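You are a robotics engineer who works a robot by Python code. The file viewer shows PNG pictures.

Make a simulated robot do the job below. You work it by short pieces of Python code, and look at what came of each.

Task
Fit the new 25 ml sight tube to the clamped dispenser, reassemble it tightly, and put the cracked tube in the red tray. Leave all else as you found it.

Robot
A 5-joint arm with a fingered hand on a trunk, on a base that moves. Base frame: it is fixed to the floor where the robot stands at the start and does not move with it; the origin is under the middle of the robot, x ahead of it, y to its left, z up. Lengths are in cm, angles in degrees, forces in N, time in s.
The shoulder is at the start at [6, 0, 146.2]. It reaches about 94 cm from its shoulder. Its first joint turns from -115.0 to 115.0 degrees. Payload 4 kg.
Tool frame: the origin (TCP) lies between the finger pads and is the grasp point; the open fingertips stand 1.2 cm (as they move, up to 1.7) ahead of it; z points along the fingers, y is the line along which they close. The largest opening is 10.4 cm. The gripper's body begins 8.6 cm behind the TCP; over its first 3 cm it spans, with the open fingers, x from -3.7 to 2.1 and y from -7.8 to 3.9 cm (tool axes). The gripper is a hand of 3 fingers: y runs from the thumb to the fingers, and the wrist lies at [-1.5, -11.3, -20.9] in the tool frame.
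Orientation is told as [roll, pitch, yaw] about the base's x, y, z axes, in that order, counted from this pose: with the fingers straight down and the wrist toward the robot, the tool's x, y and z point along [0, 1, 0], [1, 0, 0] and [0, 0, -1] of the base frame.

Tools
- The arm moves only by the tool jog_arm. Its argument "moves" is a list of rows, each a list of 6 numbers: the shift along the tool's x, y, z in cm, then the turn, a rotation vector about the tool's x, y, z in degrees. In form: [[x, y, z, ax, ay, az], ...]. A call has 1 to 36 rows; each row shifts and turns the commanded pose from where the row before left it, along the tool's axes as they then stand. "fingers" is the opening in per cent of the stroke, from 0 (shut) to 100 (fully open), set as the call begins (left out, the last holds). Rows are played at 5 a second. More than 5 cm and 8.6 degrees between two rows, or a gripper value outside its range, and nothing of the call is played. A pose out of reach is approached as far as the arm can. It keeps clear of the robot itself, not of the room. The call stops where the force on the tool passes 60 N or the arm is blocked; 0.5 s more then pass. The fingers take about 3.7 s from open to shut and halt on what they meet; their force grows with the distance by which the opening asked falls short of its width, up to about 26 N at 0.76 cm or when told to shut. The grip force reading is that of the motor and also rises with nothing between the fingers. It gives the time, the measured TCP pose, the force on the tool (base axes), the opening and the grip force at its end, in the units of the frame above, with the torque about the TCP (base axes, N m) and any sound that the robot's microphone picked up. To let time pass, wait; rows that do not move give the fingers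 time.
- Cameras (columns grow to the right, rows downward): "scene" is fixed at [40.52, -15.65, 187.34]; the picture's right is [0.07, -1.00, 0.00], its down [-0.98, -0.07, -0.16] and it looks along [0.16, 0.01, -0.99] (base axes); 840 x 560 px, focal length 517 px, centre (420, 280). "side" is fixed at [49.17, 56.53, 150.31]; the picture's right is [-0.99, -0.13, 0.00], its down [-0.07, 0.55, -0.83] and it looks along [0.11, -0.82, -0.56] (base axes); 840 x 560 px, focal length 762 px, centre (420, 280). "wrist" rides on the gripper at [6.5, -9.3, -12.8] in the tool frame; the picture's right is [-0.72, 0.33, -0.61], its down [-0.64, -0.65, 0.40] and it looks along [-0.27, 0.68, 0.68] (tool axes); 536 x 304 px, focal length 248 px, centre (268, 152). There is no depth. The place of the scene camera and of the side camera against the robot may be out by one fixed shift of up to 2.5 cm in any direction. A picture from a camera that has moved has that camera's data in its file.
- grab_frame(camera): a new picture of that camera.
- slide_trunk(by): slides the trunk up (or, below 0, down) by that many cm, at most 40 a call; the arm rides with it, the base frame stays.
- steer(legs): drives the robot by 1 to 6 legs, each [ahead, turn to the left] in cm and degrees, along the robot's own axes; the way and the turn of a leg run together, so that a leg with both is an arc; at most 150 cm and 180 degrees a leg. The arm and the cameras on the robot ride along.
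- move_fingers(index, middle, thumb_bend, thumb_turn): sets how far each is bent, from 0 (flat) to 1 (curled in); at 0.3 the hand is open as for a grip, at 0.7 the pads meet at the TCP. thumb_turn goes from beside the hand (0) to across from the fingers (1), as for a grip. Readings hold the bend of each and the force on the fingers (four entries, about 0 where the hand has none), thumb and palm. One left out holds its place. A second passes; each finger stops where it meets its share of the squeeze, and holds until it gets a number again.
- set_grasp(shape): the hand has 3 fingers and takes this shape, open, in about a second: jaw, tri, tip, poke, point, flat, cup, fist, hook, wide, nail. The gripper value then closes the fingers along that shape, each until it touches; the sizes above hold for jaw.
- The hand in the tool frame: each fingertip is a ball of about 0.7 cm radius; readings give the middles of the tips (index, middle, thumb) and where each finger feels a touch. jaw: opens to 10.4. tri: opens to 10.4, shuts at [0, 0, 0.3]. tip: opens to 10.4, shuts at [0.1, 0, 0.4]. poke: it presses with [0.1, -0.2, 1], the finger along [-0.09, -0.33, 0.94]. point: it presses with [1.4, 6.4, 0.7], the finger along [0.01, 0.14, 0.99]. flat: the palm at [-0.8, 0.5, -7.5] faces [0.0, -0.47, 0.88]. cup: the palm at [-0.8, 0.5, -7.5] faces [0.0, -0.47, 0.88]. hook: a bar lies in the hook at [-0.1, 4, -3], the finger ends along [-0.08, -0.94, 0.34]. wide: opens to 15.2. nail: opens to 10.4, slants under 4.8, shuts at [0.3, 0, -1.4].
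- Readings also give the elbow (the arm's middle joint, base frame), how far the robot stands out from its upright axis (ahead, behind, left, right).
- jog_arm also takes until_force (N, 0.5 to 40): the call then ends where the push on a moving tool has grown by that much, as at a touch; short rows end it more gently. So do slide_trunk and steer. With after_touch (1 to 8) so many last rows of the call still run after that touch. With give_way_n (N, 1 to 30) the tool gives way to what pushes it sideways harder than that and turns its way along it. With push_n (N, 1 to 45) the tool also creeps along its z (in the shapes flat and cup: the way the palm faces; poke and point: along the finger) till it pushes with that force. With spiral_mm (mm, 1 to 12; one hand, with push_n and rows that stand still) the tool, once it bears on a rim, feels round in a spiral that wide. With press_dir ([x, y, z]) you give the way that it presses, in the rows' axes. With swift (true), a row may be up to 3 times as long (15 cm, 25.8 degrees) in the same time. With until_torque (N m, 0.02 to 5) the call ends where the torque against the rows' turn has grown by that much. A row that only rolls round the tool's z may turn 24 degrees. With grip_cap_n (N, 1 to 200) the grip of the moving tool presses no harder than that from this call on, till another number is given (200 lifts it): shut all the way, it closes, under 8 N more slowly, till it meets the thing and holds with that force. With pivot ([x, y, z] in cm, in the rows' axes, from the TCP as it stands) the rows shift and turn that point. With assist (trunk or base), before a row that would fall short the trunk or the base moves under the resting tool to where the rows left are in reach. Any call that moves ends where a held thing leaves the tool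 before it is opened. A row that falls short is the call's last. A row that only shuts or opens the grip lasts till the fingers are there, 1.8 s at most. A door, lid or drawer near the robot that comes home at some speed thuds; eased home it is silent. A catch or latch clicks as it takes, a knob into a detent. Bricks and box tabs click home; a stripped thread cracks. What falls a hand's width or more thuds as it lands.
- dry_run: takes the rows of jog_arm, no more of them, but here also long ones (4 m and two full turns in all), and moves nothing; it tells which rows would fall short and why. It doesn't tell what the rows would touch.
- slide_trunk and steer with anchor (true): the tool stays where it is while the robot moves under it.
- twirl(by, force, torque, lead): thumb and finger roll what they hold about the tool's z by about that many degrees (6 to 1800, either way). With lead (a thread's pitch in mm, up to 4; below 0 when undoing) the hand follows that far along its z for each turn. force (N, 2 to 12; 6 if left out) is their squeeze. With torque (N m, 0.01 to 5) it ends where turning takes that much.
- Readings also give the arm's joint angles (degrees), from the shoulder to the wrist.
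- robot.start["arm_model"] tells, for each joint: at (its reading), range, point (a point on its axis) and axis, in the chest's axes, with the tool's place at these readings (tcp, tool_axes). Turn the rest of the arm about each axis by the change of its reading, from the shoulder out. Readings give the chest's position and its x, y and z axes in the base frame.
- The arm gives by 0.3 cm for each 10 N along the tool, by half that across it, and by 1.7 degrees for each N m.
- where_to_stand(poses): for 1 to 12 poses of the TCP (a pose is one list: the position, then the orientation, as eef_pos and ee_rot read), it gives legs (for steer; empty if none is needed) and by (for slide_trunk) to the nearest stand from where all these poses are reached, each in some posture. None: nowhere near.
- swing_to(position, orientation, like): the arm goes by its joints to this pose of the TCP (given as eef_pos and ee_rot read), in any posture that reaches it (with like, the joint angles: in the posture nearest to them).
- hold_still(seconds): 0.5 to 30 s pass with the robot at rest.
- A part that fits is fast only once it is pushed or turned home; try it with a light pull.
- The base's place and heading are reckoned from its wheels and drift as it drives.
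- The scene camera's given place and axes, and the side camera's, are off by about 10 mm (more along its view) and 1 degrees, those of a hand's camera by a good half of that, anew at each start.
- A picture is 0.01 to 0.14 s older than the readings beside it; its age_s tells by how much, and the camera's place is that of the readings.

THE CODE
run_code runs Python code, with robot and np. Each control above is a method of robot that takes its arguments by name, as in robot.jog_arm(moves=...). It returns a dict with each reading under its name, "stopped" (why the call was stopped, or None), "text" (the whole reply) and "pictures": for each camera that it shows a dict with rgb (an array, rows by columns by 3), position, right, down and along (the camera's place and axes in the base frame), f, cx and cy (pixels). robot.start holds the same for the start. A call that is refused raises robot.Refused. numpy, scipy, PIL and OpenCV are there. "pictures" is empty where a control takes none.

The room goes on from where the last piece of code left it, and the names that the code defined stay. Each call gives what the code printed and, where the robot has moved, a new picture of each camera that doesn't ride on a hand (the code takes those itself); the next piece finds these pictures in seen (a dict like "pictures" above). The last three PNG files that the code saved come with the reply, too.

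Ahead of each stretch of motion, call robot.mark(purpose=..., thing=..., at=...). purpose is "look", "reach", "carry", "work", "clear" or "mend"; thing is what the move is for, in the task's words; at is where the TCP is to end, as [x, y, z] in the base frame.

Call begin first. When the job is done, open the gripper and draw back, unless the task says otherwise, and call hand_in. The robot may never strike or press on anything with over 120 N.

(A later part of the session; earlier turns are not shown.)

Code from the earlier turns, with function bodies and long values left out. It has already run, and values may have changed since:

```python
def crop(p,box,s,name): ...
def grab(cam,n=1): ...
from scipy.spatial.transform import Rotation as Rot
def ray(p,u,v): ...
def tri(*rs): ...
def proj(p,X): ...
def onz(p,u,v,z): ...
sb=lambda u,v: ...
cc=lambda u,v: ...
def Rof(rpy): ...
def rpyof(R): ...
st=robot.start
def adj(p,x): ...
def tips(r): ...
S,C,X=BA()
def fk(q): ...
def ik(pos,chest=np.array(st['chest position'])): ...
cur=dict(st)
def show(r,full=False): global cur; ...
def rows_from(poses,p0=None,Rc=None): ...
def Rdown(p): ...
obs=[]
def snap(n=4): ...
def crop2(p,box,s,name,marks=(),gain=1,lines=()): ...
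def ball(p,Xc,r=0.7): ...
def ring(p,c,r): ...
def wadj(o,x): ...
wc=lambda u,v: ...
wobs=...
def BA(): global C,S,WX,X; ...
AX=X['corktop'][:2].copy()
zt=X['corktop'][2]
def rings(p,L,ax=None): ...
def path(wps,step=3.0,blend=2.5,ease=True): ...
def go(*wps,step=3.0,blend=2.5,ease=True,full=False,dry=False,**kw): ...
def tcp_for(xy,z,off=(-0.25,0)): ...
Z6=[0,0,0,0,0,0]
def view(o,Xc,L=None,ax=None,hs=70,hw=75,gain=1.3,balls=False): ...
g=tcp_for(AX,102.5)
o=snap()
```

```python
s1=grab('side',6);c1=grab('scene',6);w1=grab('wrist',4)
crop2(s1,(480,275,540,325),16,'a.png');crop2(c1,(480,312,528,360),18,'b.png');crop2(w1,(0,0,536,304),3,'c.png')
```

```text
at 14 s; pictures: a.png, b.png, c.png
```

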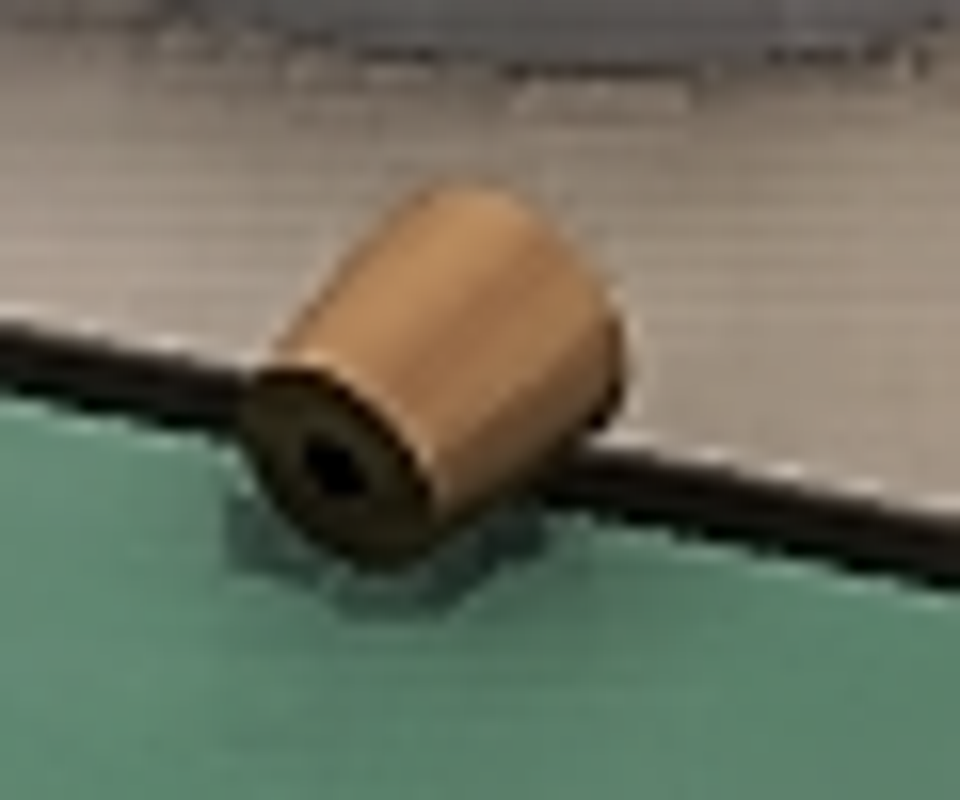

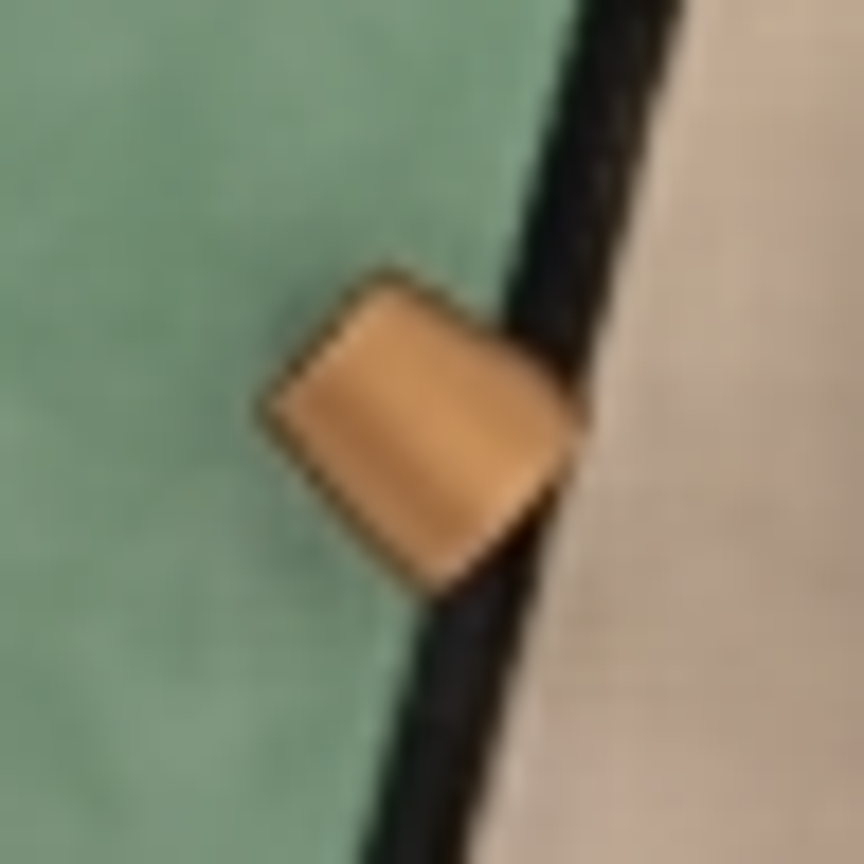

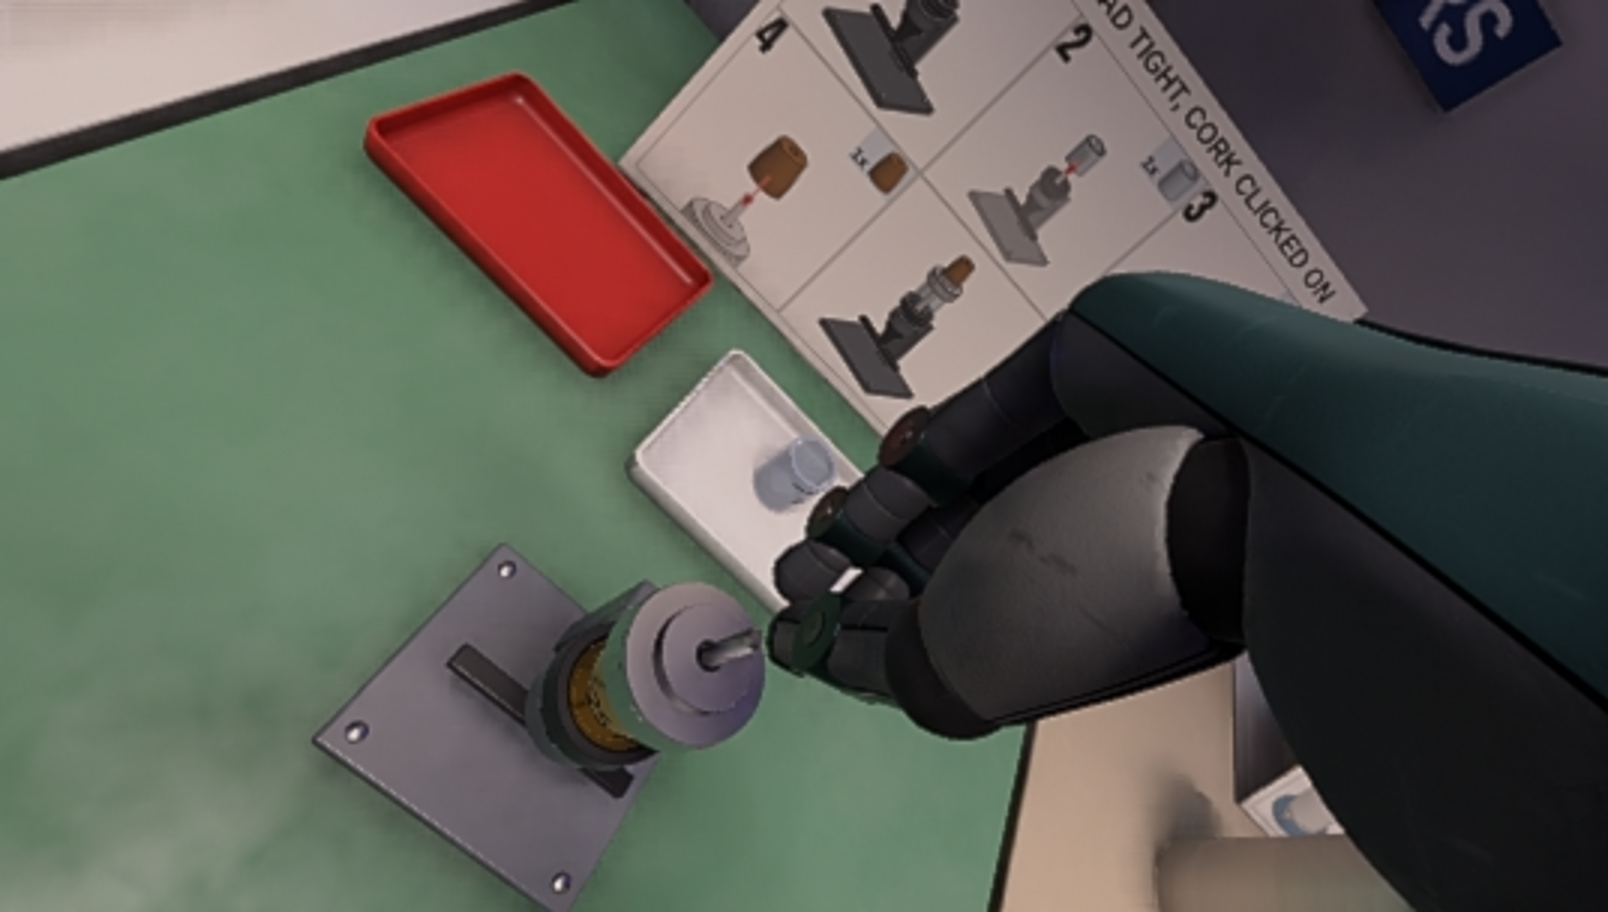

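```python
def pose(r):
    p,R=fk(r['joint angles']);A=np.array(r['chest axes']).T
    U,_,Vt=np.linalg.svd(A@R)
    return A@p+np.array(r['chest position']),U@Vt
for o_ in obs:
    p,R=pose(o_['r']);print(p,p-o_['r']['eef_pos'],R.T@(o_['w']['position']-p),(R.T@o_['w']['along']).round(4).tolist(),(R.T@o_['w']['right']).round(4).tolist())
robot.mark(purpose='reach',thing='dispenser head',at=[60.3,-6.4,100.2])
r=show(robot.set_grasp(shape='tip'),True)
```

```text
[ 52.07  -8.85 112.16] [-0.   -0.05  0.02] [  6.51  -9.17 -12.75] [-0.2683, 0.6824, 0.6799] [-0.7196, 0.3274, -0.6126]
[ 60.32  -6.22 102.5 ] [-0.05 -0.09  0.22] [  6.45  -9.15 -12.71] [-0.2684, 0.6831, 0.6793] [-0.7197, 0.3265, -0.6128]
[ 60.39  -6.23 102.5 ] [-0.03 -0.06  0.22] [  6.43  -9.15 -12.72] [-0.269, 0.6827, 0.6794] [-0.7209, 0.3251, -0.6122]
[ 60.21  -6.25 106.45] [-0.18 -0.19  0.1 ] [  6.57  -9.12 -12.84] [-0.2696, 0.6842, 0.6777] [-0.7174, 0.3268, -0.6153]
clock: 14.5
eef_pos: [60.4, -6.04, 106.36]
ee_rot: [0.0, 0.1, -8.2]
ft_force: [0.4, -0.2, -0.4]
moment: [0.0, 0.01, 0.02]
width: 9.42
gripper_force: 0.1
shape: tip
bend: [0.34, 0.92, 0.34, 0.98]
finger forces: [0.0, 0.0, 0.0, 0.1, 0.0, 0.1]
fingertips: [[0.13, 5.23, 0.44], [-0.85, -0.49, -4.42], [0.0, -5.29, 0.37]]
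joint angles: [8.1, 55.7, 0.0, 108.7, 0.0, -21.4, 0.1]
elbow: [35.75, -4.13, 160.55]
trunk travel left (down, up): [-95.8, 3.2]
robot x, y, heading: [0.08, -0.07, -0.2]
stands out: [66.4, 28.6, 32.6, 32.6]
chest position: [-0.02, -0.01, 144.5]
chest axes: [[1.0, 0.0001, -0.0001], [-0.0001, 1.0, -0.0001], [0.0001, 0.0001, 1.0]]
at 15 s; pictures: scene, side
```

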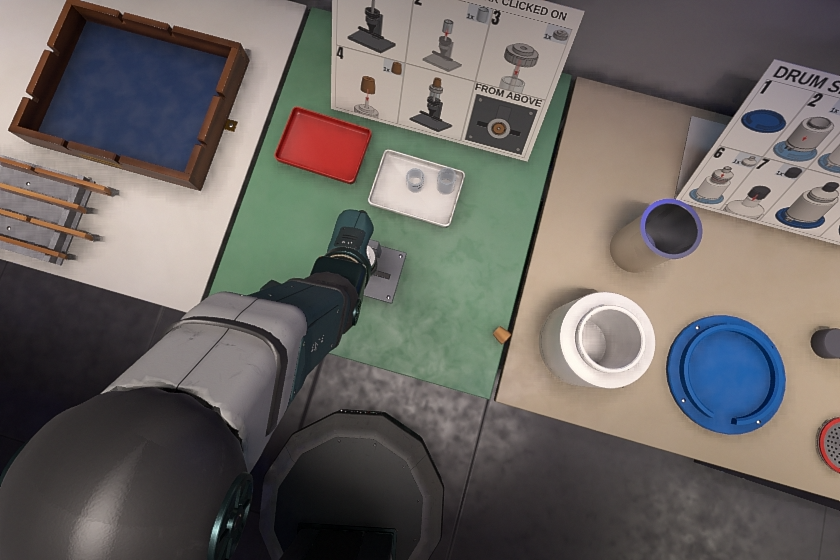

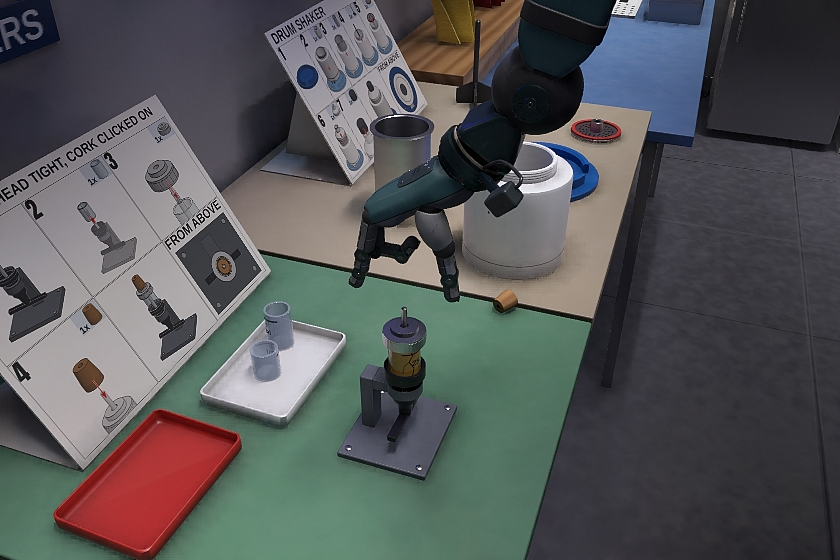

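```python
import time
def corkpx(c,box=(440,290,540,400)):
    a=np.asarray(c['rgb']).astype(float)[box[1]:box[3],box[0]:box[2]]
    m=(a[...,0]>1.25*a[...,1])&(a[...,0]>1.7*a[...,2])&(a[...,0]>90)
    v,u=np.nonzero(m);return np.array([u.mean()+box[0]+.5,v.mean()+box[1]+.5,m.sum()])
print(corkpx(c1))
for i in range(5):
    rr=robot.grab_frame(camera='scene');print(rr.get('clock'),corkpx(rr['pictures']['scene']));time.sleep(0.5)
o=snap()
crop2(o['w'],(190,120,330,304),6,'a.png',gain=1.5)
crop2(o['s'],(340,255,470,355),10,'b.png',gain=1.4)
crop2(obs[3]['w'],(90,140,290,304),6,'c.png',gain=1.2)
```

```text
[503.87 335.95 177.  ]
None [502.05 335.09 168.  ]
None [501.99 335.09 169.  ]
None [502.01 335.07 169.  ]
None [502.06 335.13 169.  ]
None [501.99 335.04 170.  ]
obs 4
at 21 s; pictures: a.png, b.png, c.png
```

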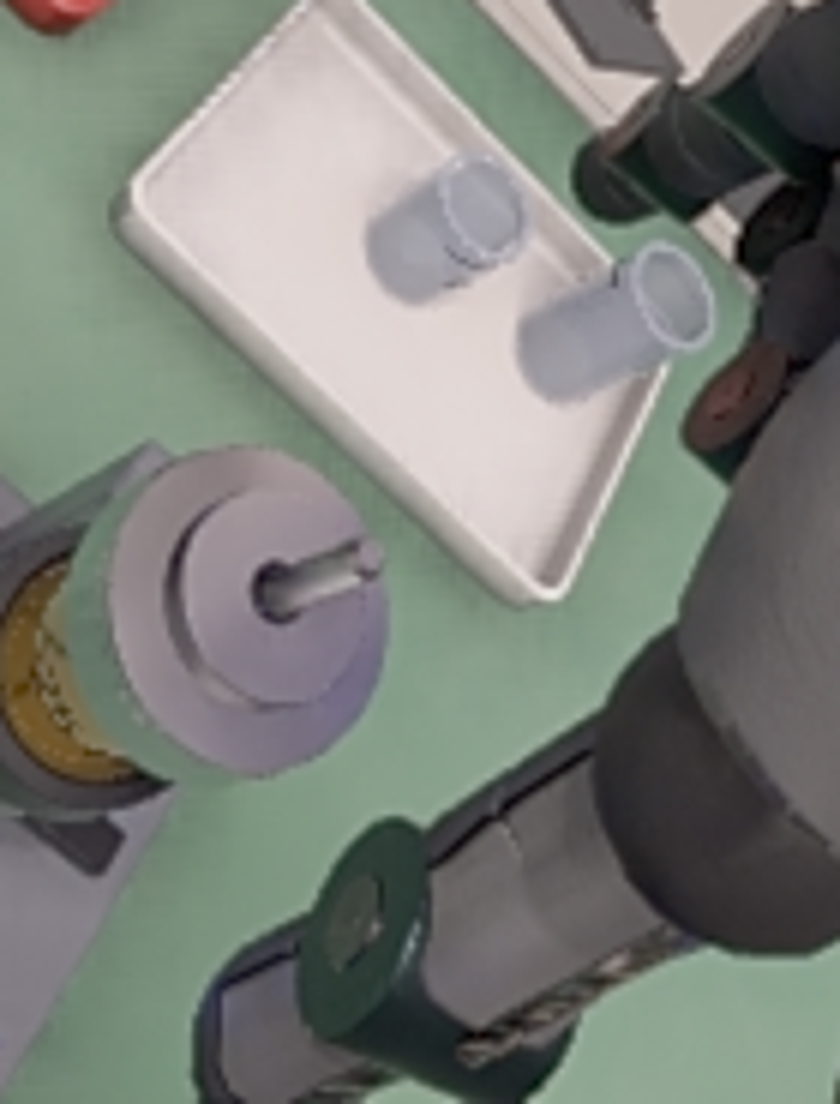

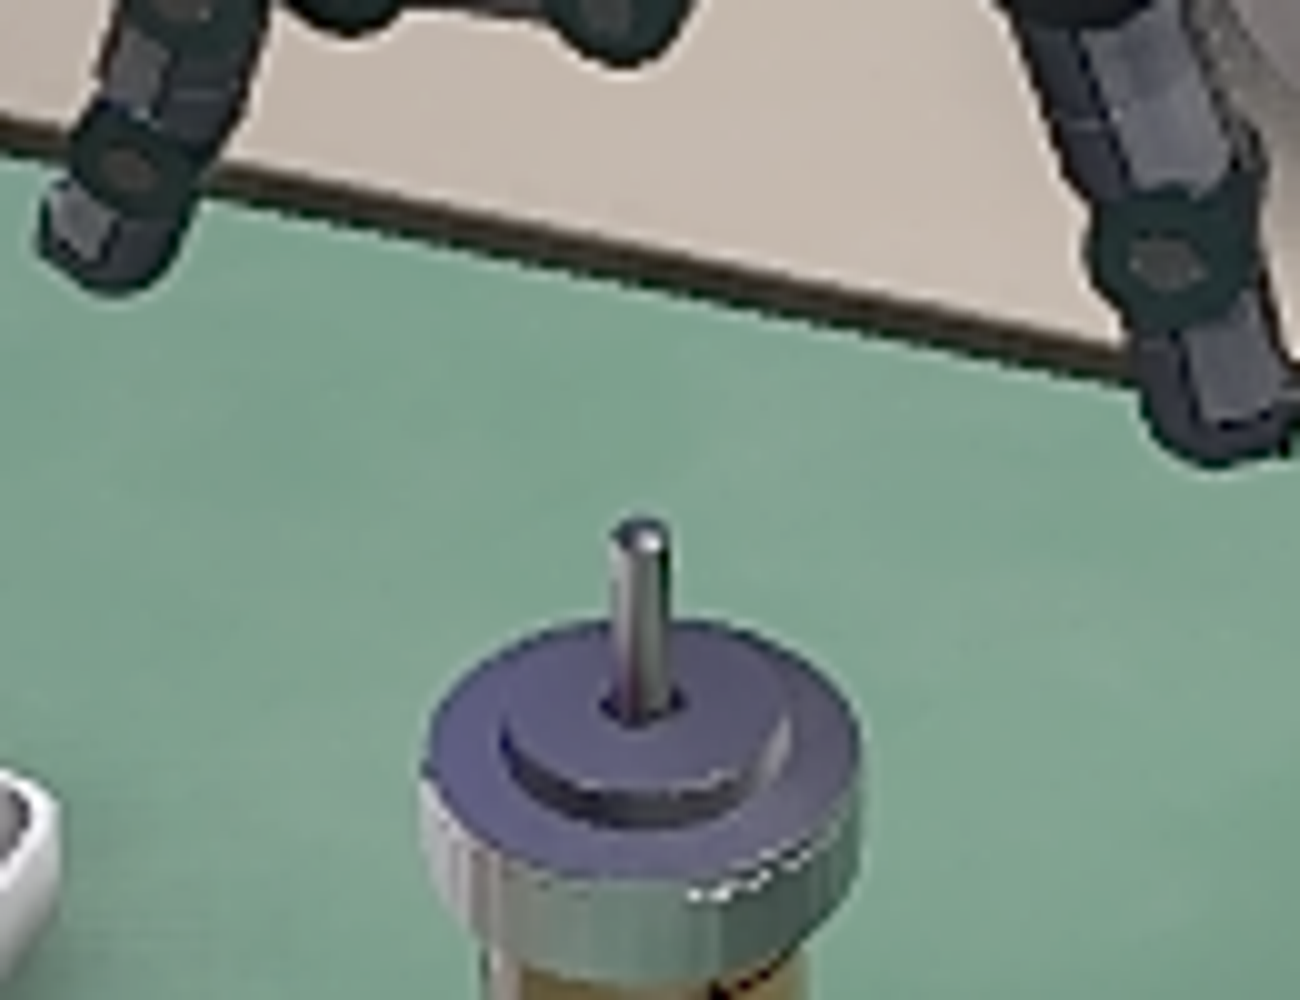

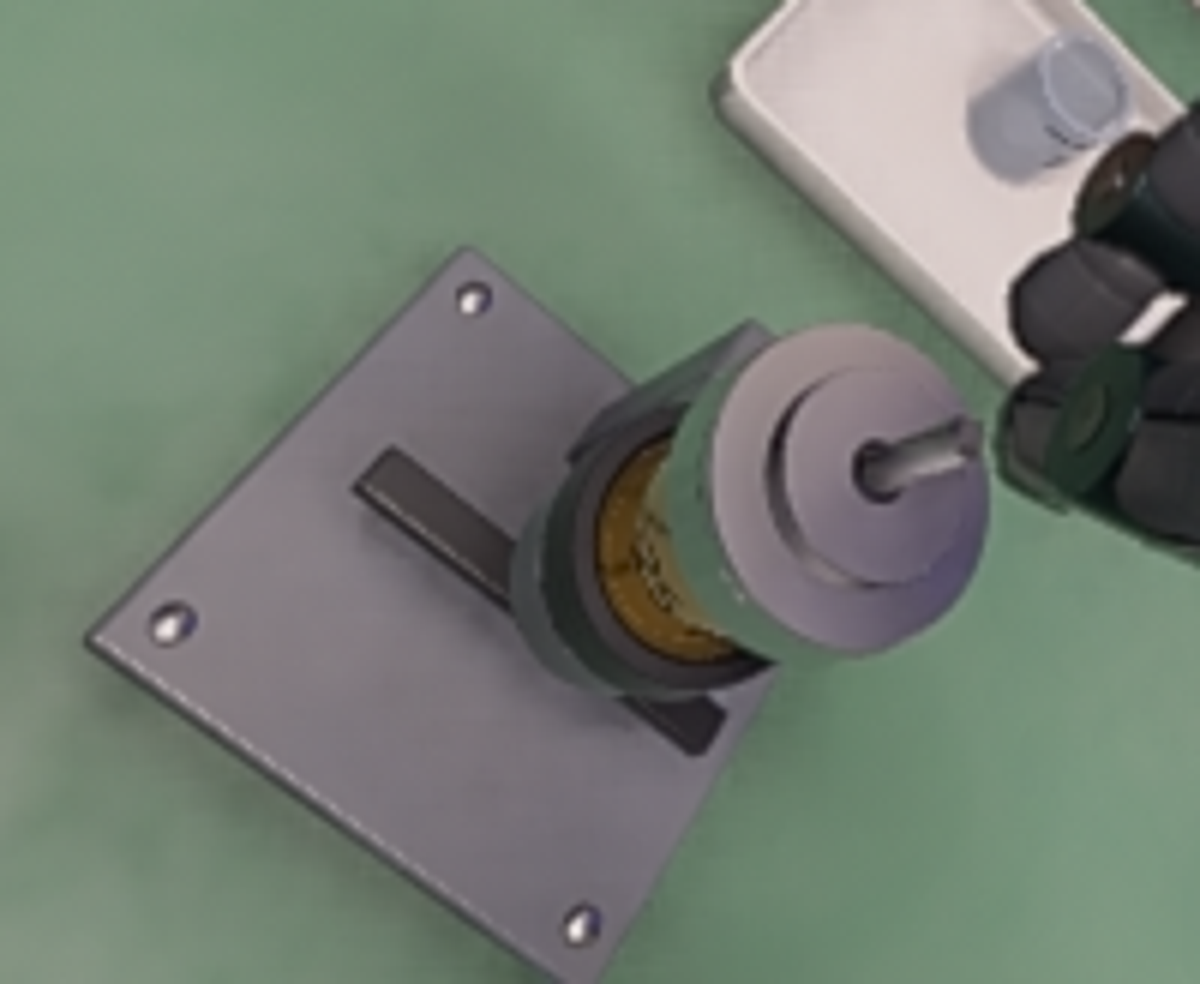

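```python
Wn=np.mean([[pose(o_['r'])[1].T@o_['w'][k] for k in('right','down','along')] for o_ in obs],0);U,_,Vt=np.linalg.svd(Wn);Wn=U@Vt
Wp=np.array([6.5,-9.2,-12.78])
def wadj(o,x=None,dp=np.zeros(3)):
    x=WX if x is None else x
    if 'pose' not in o: o['pose']=pose(o['r'])
    p,R=o['pose']; q=dict(o['w']);Rr=R@Rot.from_rotvec(np.radians(x[3:6])).as_matrix()
    q['position']=p+dp+R@(Wp+x[:3])
    for k,v in zip(('right','down','along'),Wn): q[k]=Rr@v
    return q
def tips(r):
    p,R=pose(r);return [p+R@np.array(t) for t in r['fingertips']]
T=tips(st)
known=[('s',T[0],(746.7,209.7),2),('s',T[1],(759.7,208.7),3),('s',T[2],(793.7,294),2),('c',T[0],(500,521.4),2),('c',T[1],(504.3,531.5),2)]
T=tips(obs[0]['r'])
known+=[('s',T[0],(450.8,226.9),.7),('s',T[1],(456.4,218.4),.7),('s',T[2],(528.3,237.3),.7),(0,T[0],(281.9,159.3),.5),(0,T[1],(296.6,172.9),.5),(0,T[2],(250.3,254),1.5)]
T=tips(obs[1]['r'])
known+=[('s',T[0],(334+227/7,247+479/7),.7),('s',T[1],(334+264/7,247+412/7),.7),('s',T[2],(334+738/7,247+539/7),.7)]
T=tips(obs[4]['r'])
known+=[('s',T[0],(340+11.6,255+23.1),1),('s',T[2],(340+121.0,255+40.0),1)]
wobs=wobs[:8]+[(1,'corktop',(197+643/7,128+494/7)),(3,'screwFL',(90+474/6,140+299/6)),(3,'screwNL',(90+174/6,140+623/6)),(3,'screwNR',(90+582/6,140+925/6)),(4,'short',(190+483/6,120+211/6)),(4,'tall',(190+674/6,120+297/6))]
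BA()
W=wadj(obs[4])
print('hole',*tri(ray(S,340+64.3,255+70.5),ray(W,190+277/6,120+592/6)))
print('stemtop',*tri(ray(S,340+64.1,255+53.6),ray(W,190+367/6,120+558/6)))
AX=X['corktop'][:2].copy()
view(obs[4],np.r_[AX,101],[(103.4,.3),(101.15,1.5),(100.55,2.3),(99.25,2.3),(95.5,2.25)],hs=55,hw=55)
```

```text
cost 38.18551592771753 [-0.02  0.1   0.39 -0.04  0.43 -0.14  0.63 -0.32 -0.87 -0.58 -0.3  -0.45  1.63 -0.58 -1.27  0.57 -0.18  0.15  0.78 -0.28  0.05]
corktop [ 60.25  -6.49 103.69] [0.06 0.07 0.09]
screwFL [66.06 -2.75 85.96] [0.09 0.11 0.16]
screwNL [57.84 -0.97 85.97] [0.07 0.1  0.15]
screwNR [ 55.71 -10.67  85.97] [0.08 0.13 0.16]
screwFR [ 63.92 -12.47  85.97] [0.1  0.14 0.16]
tall [ 79.04 -20.54  91.02] [0.15 0.17 0.19]
short [ 79.08 -14.41  89.3 ] [0.15 0.15 0.19]
shortb [ 79.02 -14.43  85.35] [0.16 0.19 0.23]
tallb [ 78.97 -20.53  85.38] [0.17 0.2  0.24]
cardR [ 85.43 -37.02  85.42] [0.23 0.26 0.23]
cardL [94.34  3.86 85.42] [0.21 0.15 0.22]
tablecorner [ 37.67 -30.92  85.48] [0.12 0.22 0.24]
hole [ 60.25  -6.47 101.03] [np.float64(0.017289359672206944), np.float64(0.017289359672208363)]
stemtop [ 60.26  -6.51 103.18] [np.float64(0.016767869659177335), np.float64(0.016767869659190256)]
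a.png (349, 270, 459, 380) 9
b.png (181, 163, 291, 273) 9
at 21 s; pictures: a.png, b.png
```

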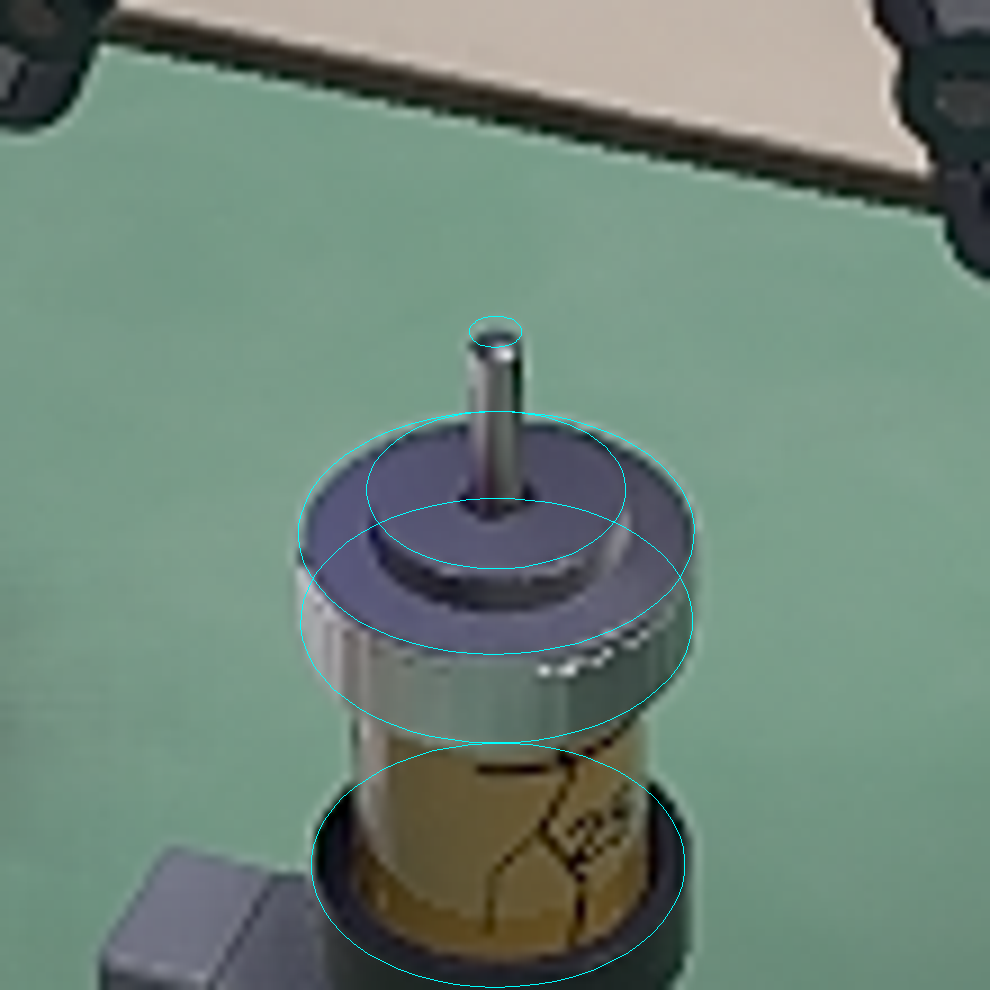

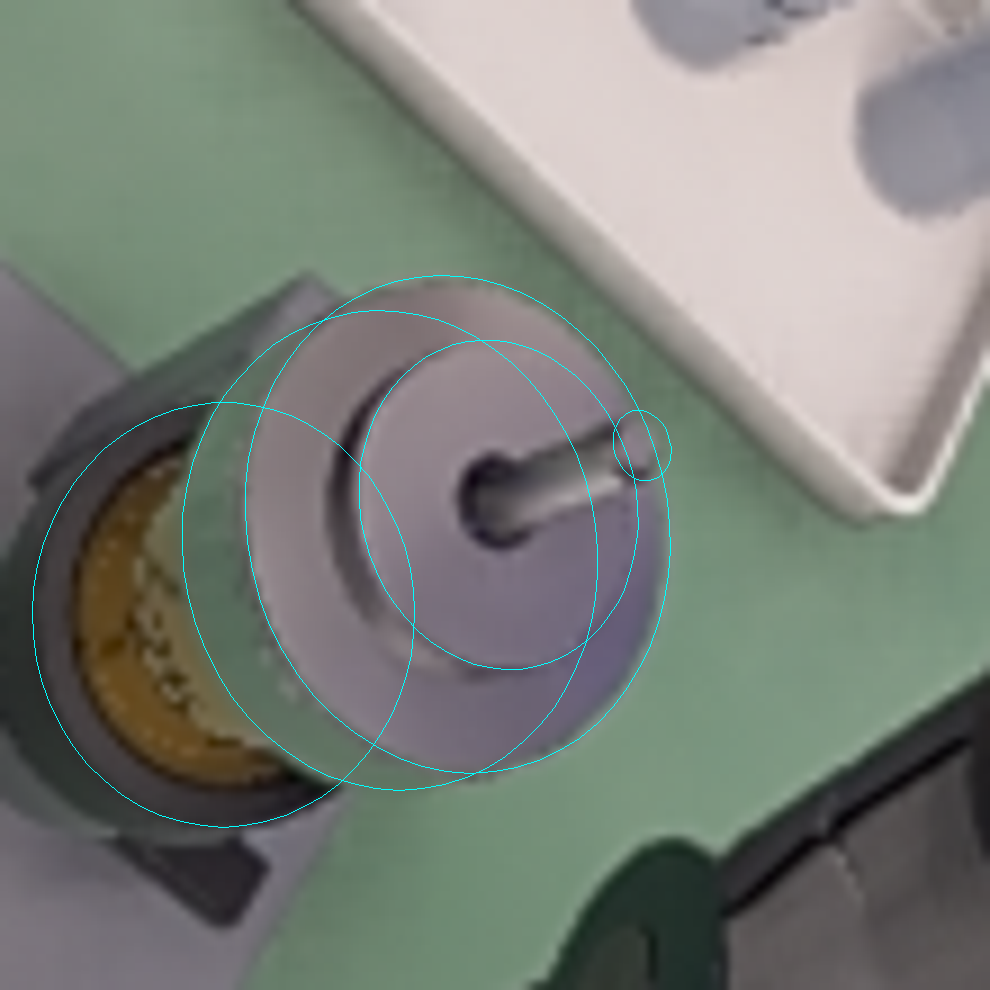

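```python
def here(): return pose(cur)[0]
def show(r,full=False):
    global cur
    cur=r;p,R=pose(r)
    skip=('elbow','trunk travel','robot x','stands out','chest axes','joints allow','shape')
    print('FK',p,rpyof(R),'|',' | '.join(l for l in r['text'].split('\n') if not l.startswith(skip)))
    return r
def rows_from(poses,p0=None,Rc=None):
    p,Rr=pose(cur)
    if p0 is not None: p=p0
    if Rc is not None: Rr=Rc
    out=[]
    for q,Rq in poses:
        out.append([float(a) for a in np.r_[Rr.T@(q-p),Rot.from_matrix(Rr.T@Rq).as_rotvec(degrees=True)]]); p,Rr=q,Rq
    return out
def path(wps,step=3.0,blend=2.5,ease=True):
    P=[here()]+[np.array(w,float) for w in wps]
    D=[P[0]]
    for i in range(1,len(P)-1):
        a,b,c=P[i-1],P[i],P[i+1]
        la,lc=np.linalg.norm(a-b),np.linalg.norm(c-b)
        s=b+(a-b)/la*min(blend,la/2);e=b+(c-b)/lc*min(blend,lc/2)
        D+=[(1-t)**2*s+2*t*(1-t)*b+t*t*e for t in np.linspace(0,1,12)]
    D=np.array(D+[P[-1]]);L=np.r_[0,np.cumsum(np.linalg.norm(np.diff(D,axis=0),axis=1))]
    n=max(1,int(np.ceil(L[-1]/step*(1.35 if ease else 1))));s=np.linspace(0,1,n+1)[1:]
    if ease: s=0.3*s+0.7*(3*s**2-2*s**3)
    return [np.array([np.interp(t*L[-1],L,D[:,k]) for k in range(3)]) for t in s]
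g=tcp_for(AX,100.22,(0.06,0))
robot.mark(purpose='reach',thing='dispenser head',at=g.tolist())
go(g,step=1.5,fingers=55,grip_cap_n=200)
HL=lambda dz=0:[(101.03+dz,1.5),(100.43+dz,2.3),(99.15+dz,2.3)]
o=snap();view(o,np.r_[AX,101],HL(),balls=True)
```

```text
FK [ 60.33  -6.54 100.18] [-0.12  0.01 -8.24] | clock: 22.4 | eef_pos: [60.4, -6.53, 100.26] | ee_rot: [-0.1, 0.0, -8.3] | ft_force: [0.3, 0.2, 0.6] | moment: [0.02, 0.0, 0.04] | width: 5.52 | gripper_force: 0.1 | bend: [0.48, 0.93, 0.5, 1.0] | finger forces: [0.1, 0.0, 0.1, 0.1, 0.1, 0.1] | fingertips: [[-0.04, 3.48, 0.39], [-0.88, -0.26, -4.68], [-0.03, -3.73, 0.33]] | joint angles: [8.4, 65.7, 0.0, 102.5, 0.0, -25.2, -0.2] | chest position: [-0.02, -0.02, 144.5]
obs 5
a.png (334, 255, 474, 395) 7
b.png (206, 122, 356, 272) 7
at 22 s; pictures: scene, side, a.png, b.png
```

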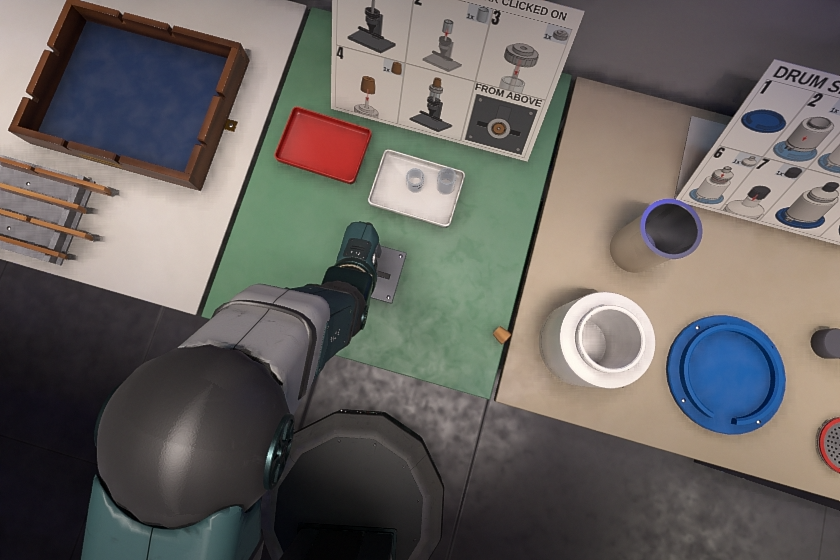

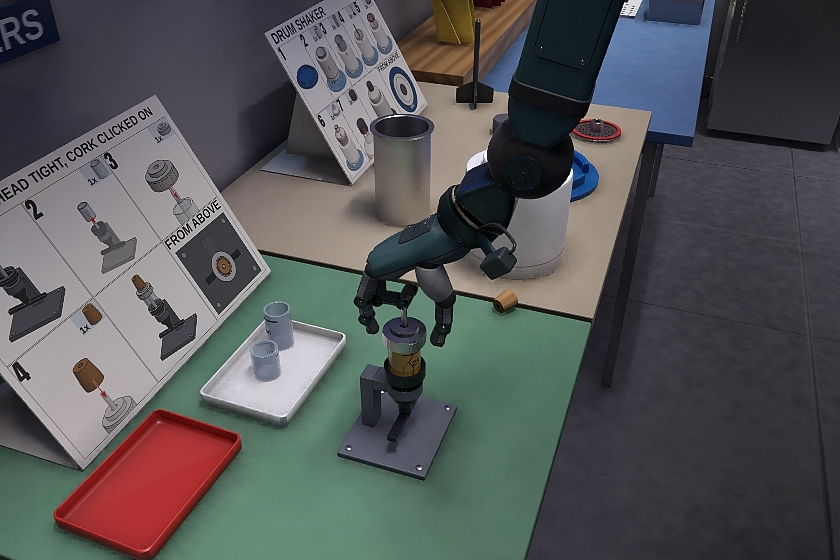

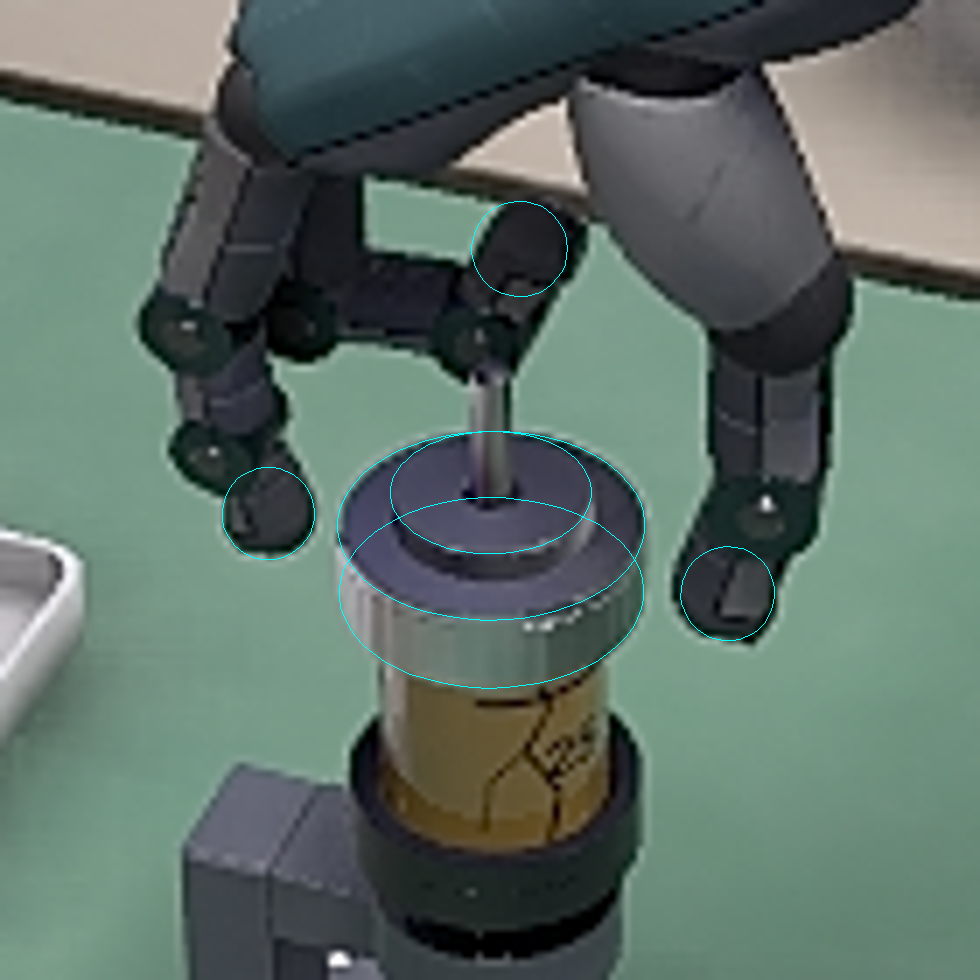

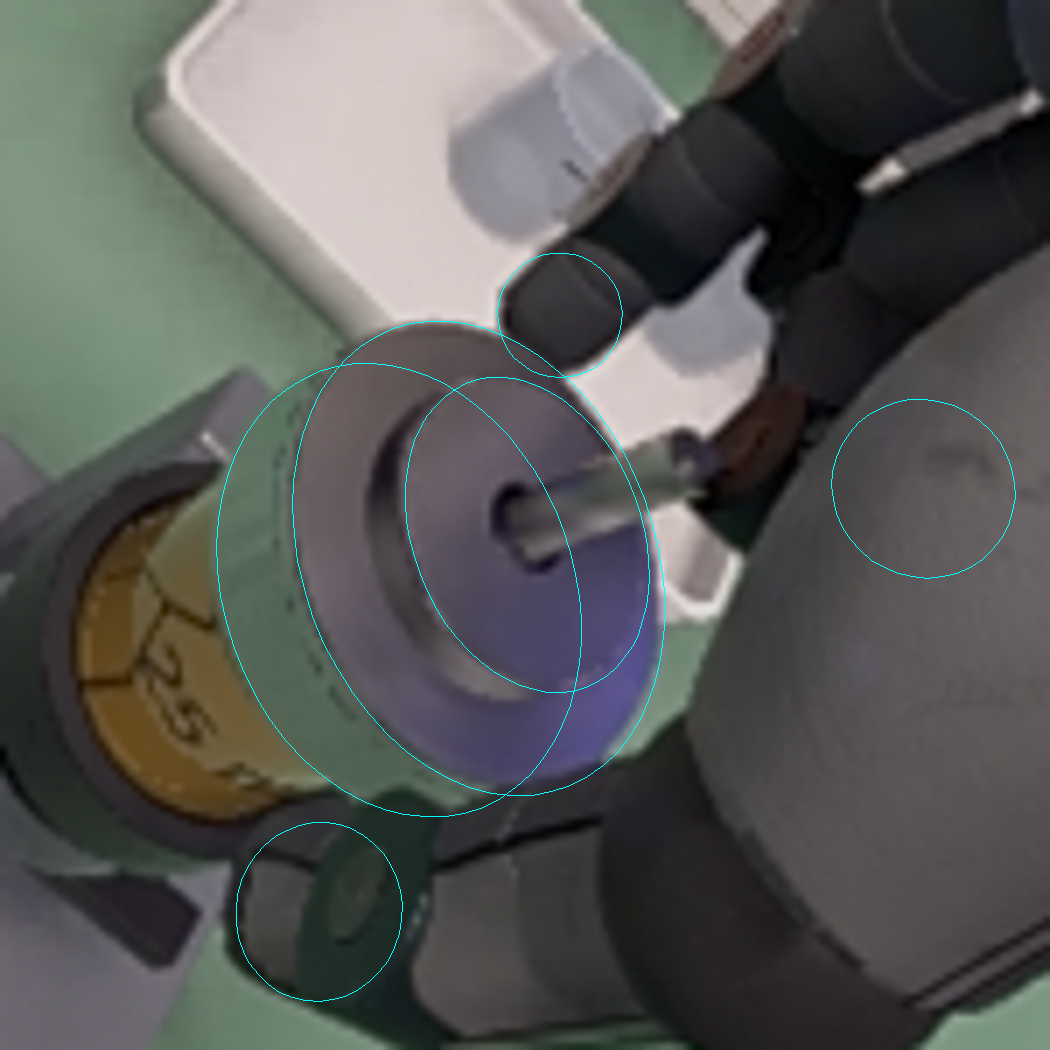

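```python
robot.mark(purpose='work',thing='dispenser head',at=(g+[0,0,0.4]).tolist())
r=show(robot.twirl(by=-180,force=7,lead=-2))
o=snap();view(o,np.r_[AX,101],HL(),balls=True)
```

```text
FK [ 60.34  -6.54 100.18] [-0.12  0.02 -8.24] | clock: 24.6 | eef_pos: [60.42, -6.52, 100.26] | ee_rot: [-0.1, 0.1, -8.3] | ft_force: [0.9, -1.1, 0.2] | mean force: [1.05, 0.02, -0.1] | moment: [0.0, 0.01, -0.01] | width: 4.1 | gripper_force: 6.9 | bend: [0.54, 1.0, 0.54, 1.0] | finger forces: [7.2, 0.0, 0.0, 0.1, 5.7, 0.0] | fingertips: [[0.03, 2.69, 0.34], [-0.92, -0.25, -5.68], [-0.02, -2.8, 0.26]] | touch: [[-0.01, 2.34, 0.42], -, [0.1, -2.33, 0.24]] | joint angles: [8.4, 65.7, 0.0, 102.5, 0.0, -25.2, -0.2] | chest position: [0.0, -0.02, 144.5] | fingers rolled: 0.0 | strokes: 0 | stopped: the wrist has no room to roll
obs 6
a.png (334, 255, 474, 395) 7
b.png (206, 122, 356, 272) 7
at 25 s; pictures: scene, side, a.png, b.png
```

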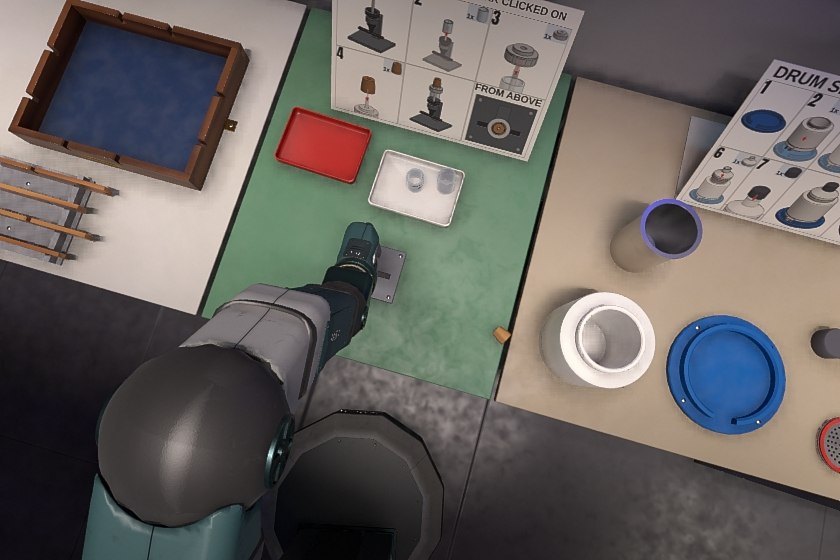

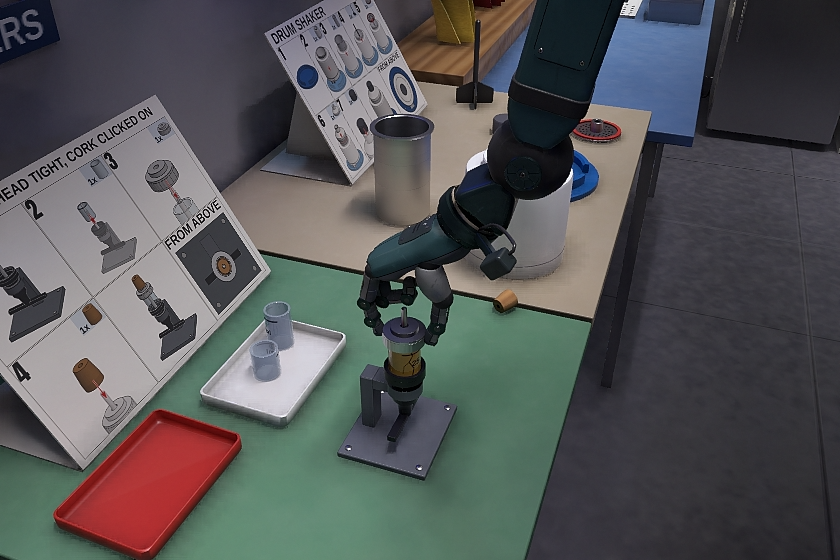

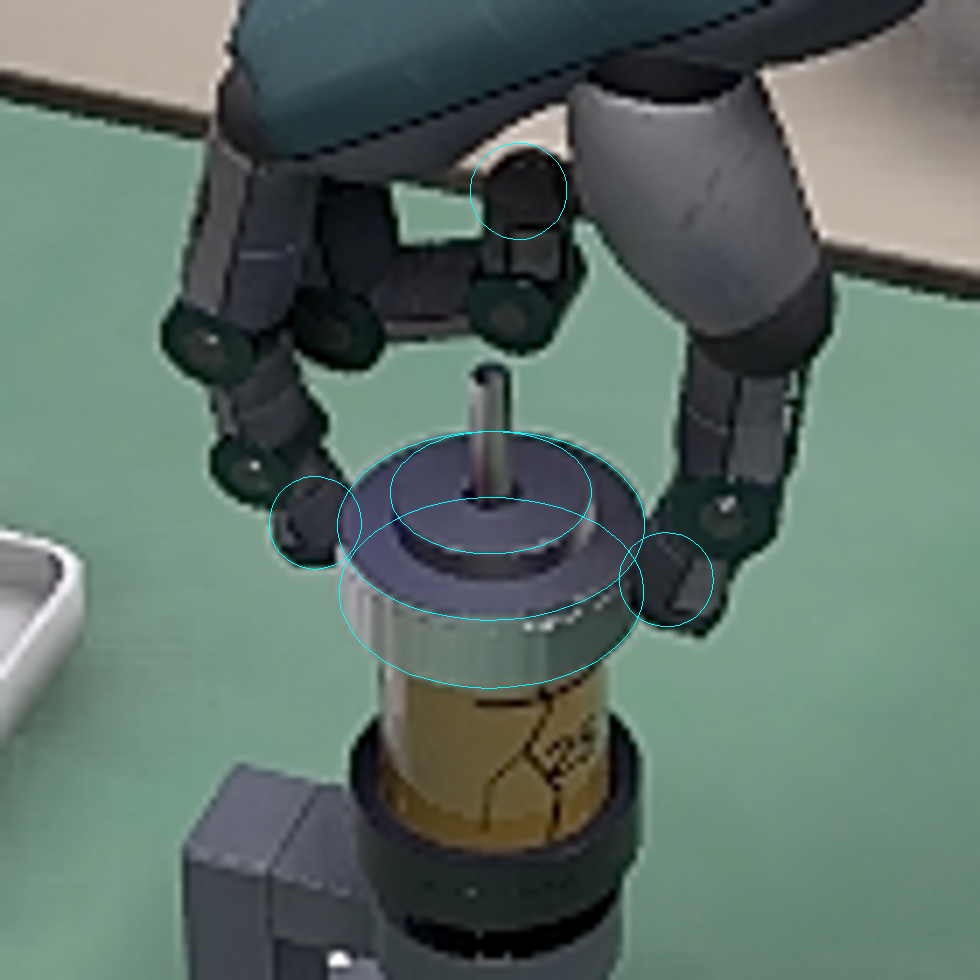

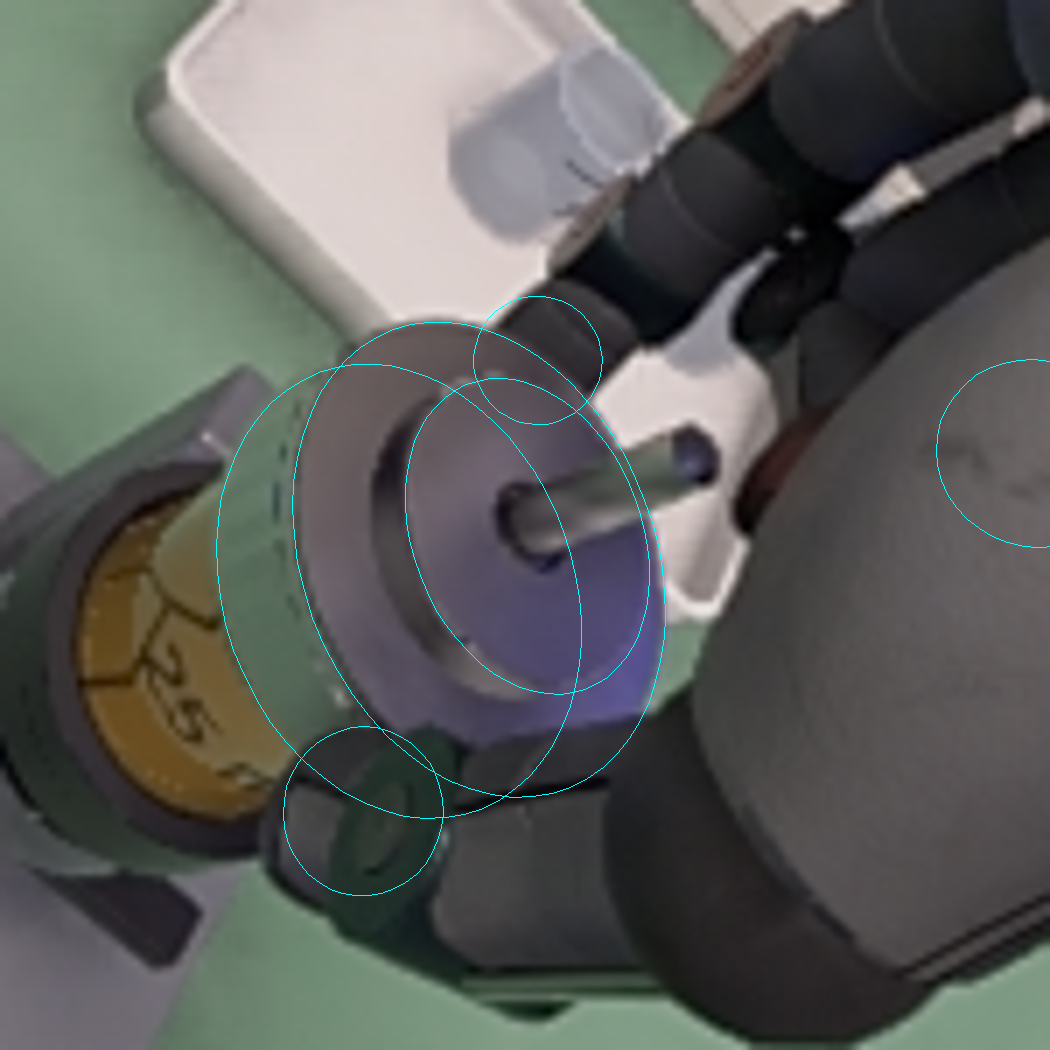

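```python
r=show(robot.twirl(by=-40,force=9))
o=snap();view(o,np.r_[AX,101],HL(),balls=True)
```

```text
FK [ 60.27  -6.53 100.16] [-0.06  0.01 -8.32] | clock: 29.6 | eef_pos: [60.35, -6.51, 100.27] | ee_rot: [-0.1, 0.1, -8.3] | ft_force: [1.2, 0.1, -1.0] | moment: [-0.01, 0.03, 0.01] | width: 5.05 | gripper_force: 0.0 | bend: [0.51, 0.95, 0.52, 1.0] | finger forces: [0.0, 0.0, 0.0, 0.1, 0.1, 0.0] | fingertips: [[0.3, 3.23, 0.45], [-0.9, -0.45, -5.08], [-0.32, -3.31, 0.34]] | joint angles: [8.4, 65.7, 0.0, 102.6, 0.0, -25.3, -0.1] | chest position: [-0.02, -0.02, 144.5] | fingers rolled: -27.0 | strokes: 2 | stopped: it turns too hard, or the strokes slip, at about 0.31 N m
obs 7
a.png (334, 255, 474, 395) 7
b.png (207, 122, 357, 272) 7
at 30 s; pictures: scene, side, a.png, b.png
```

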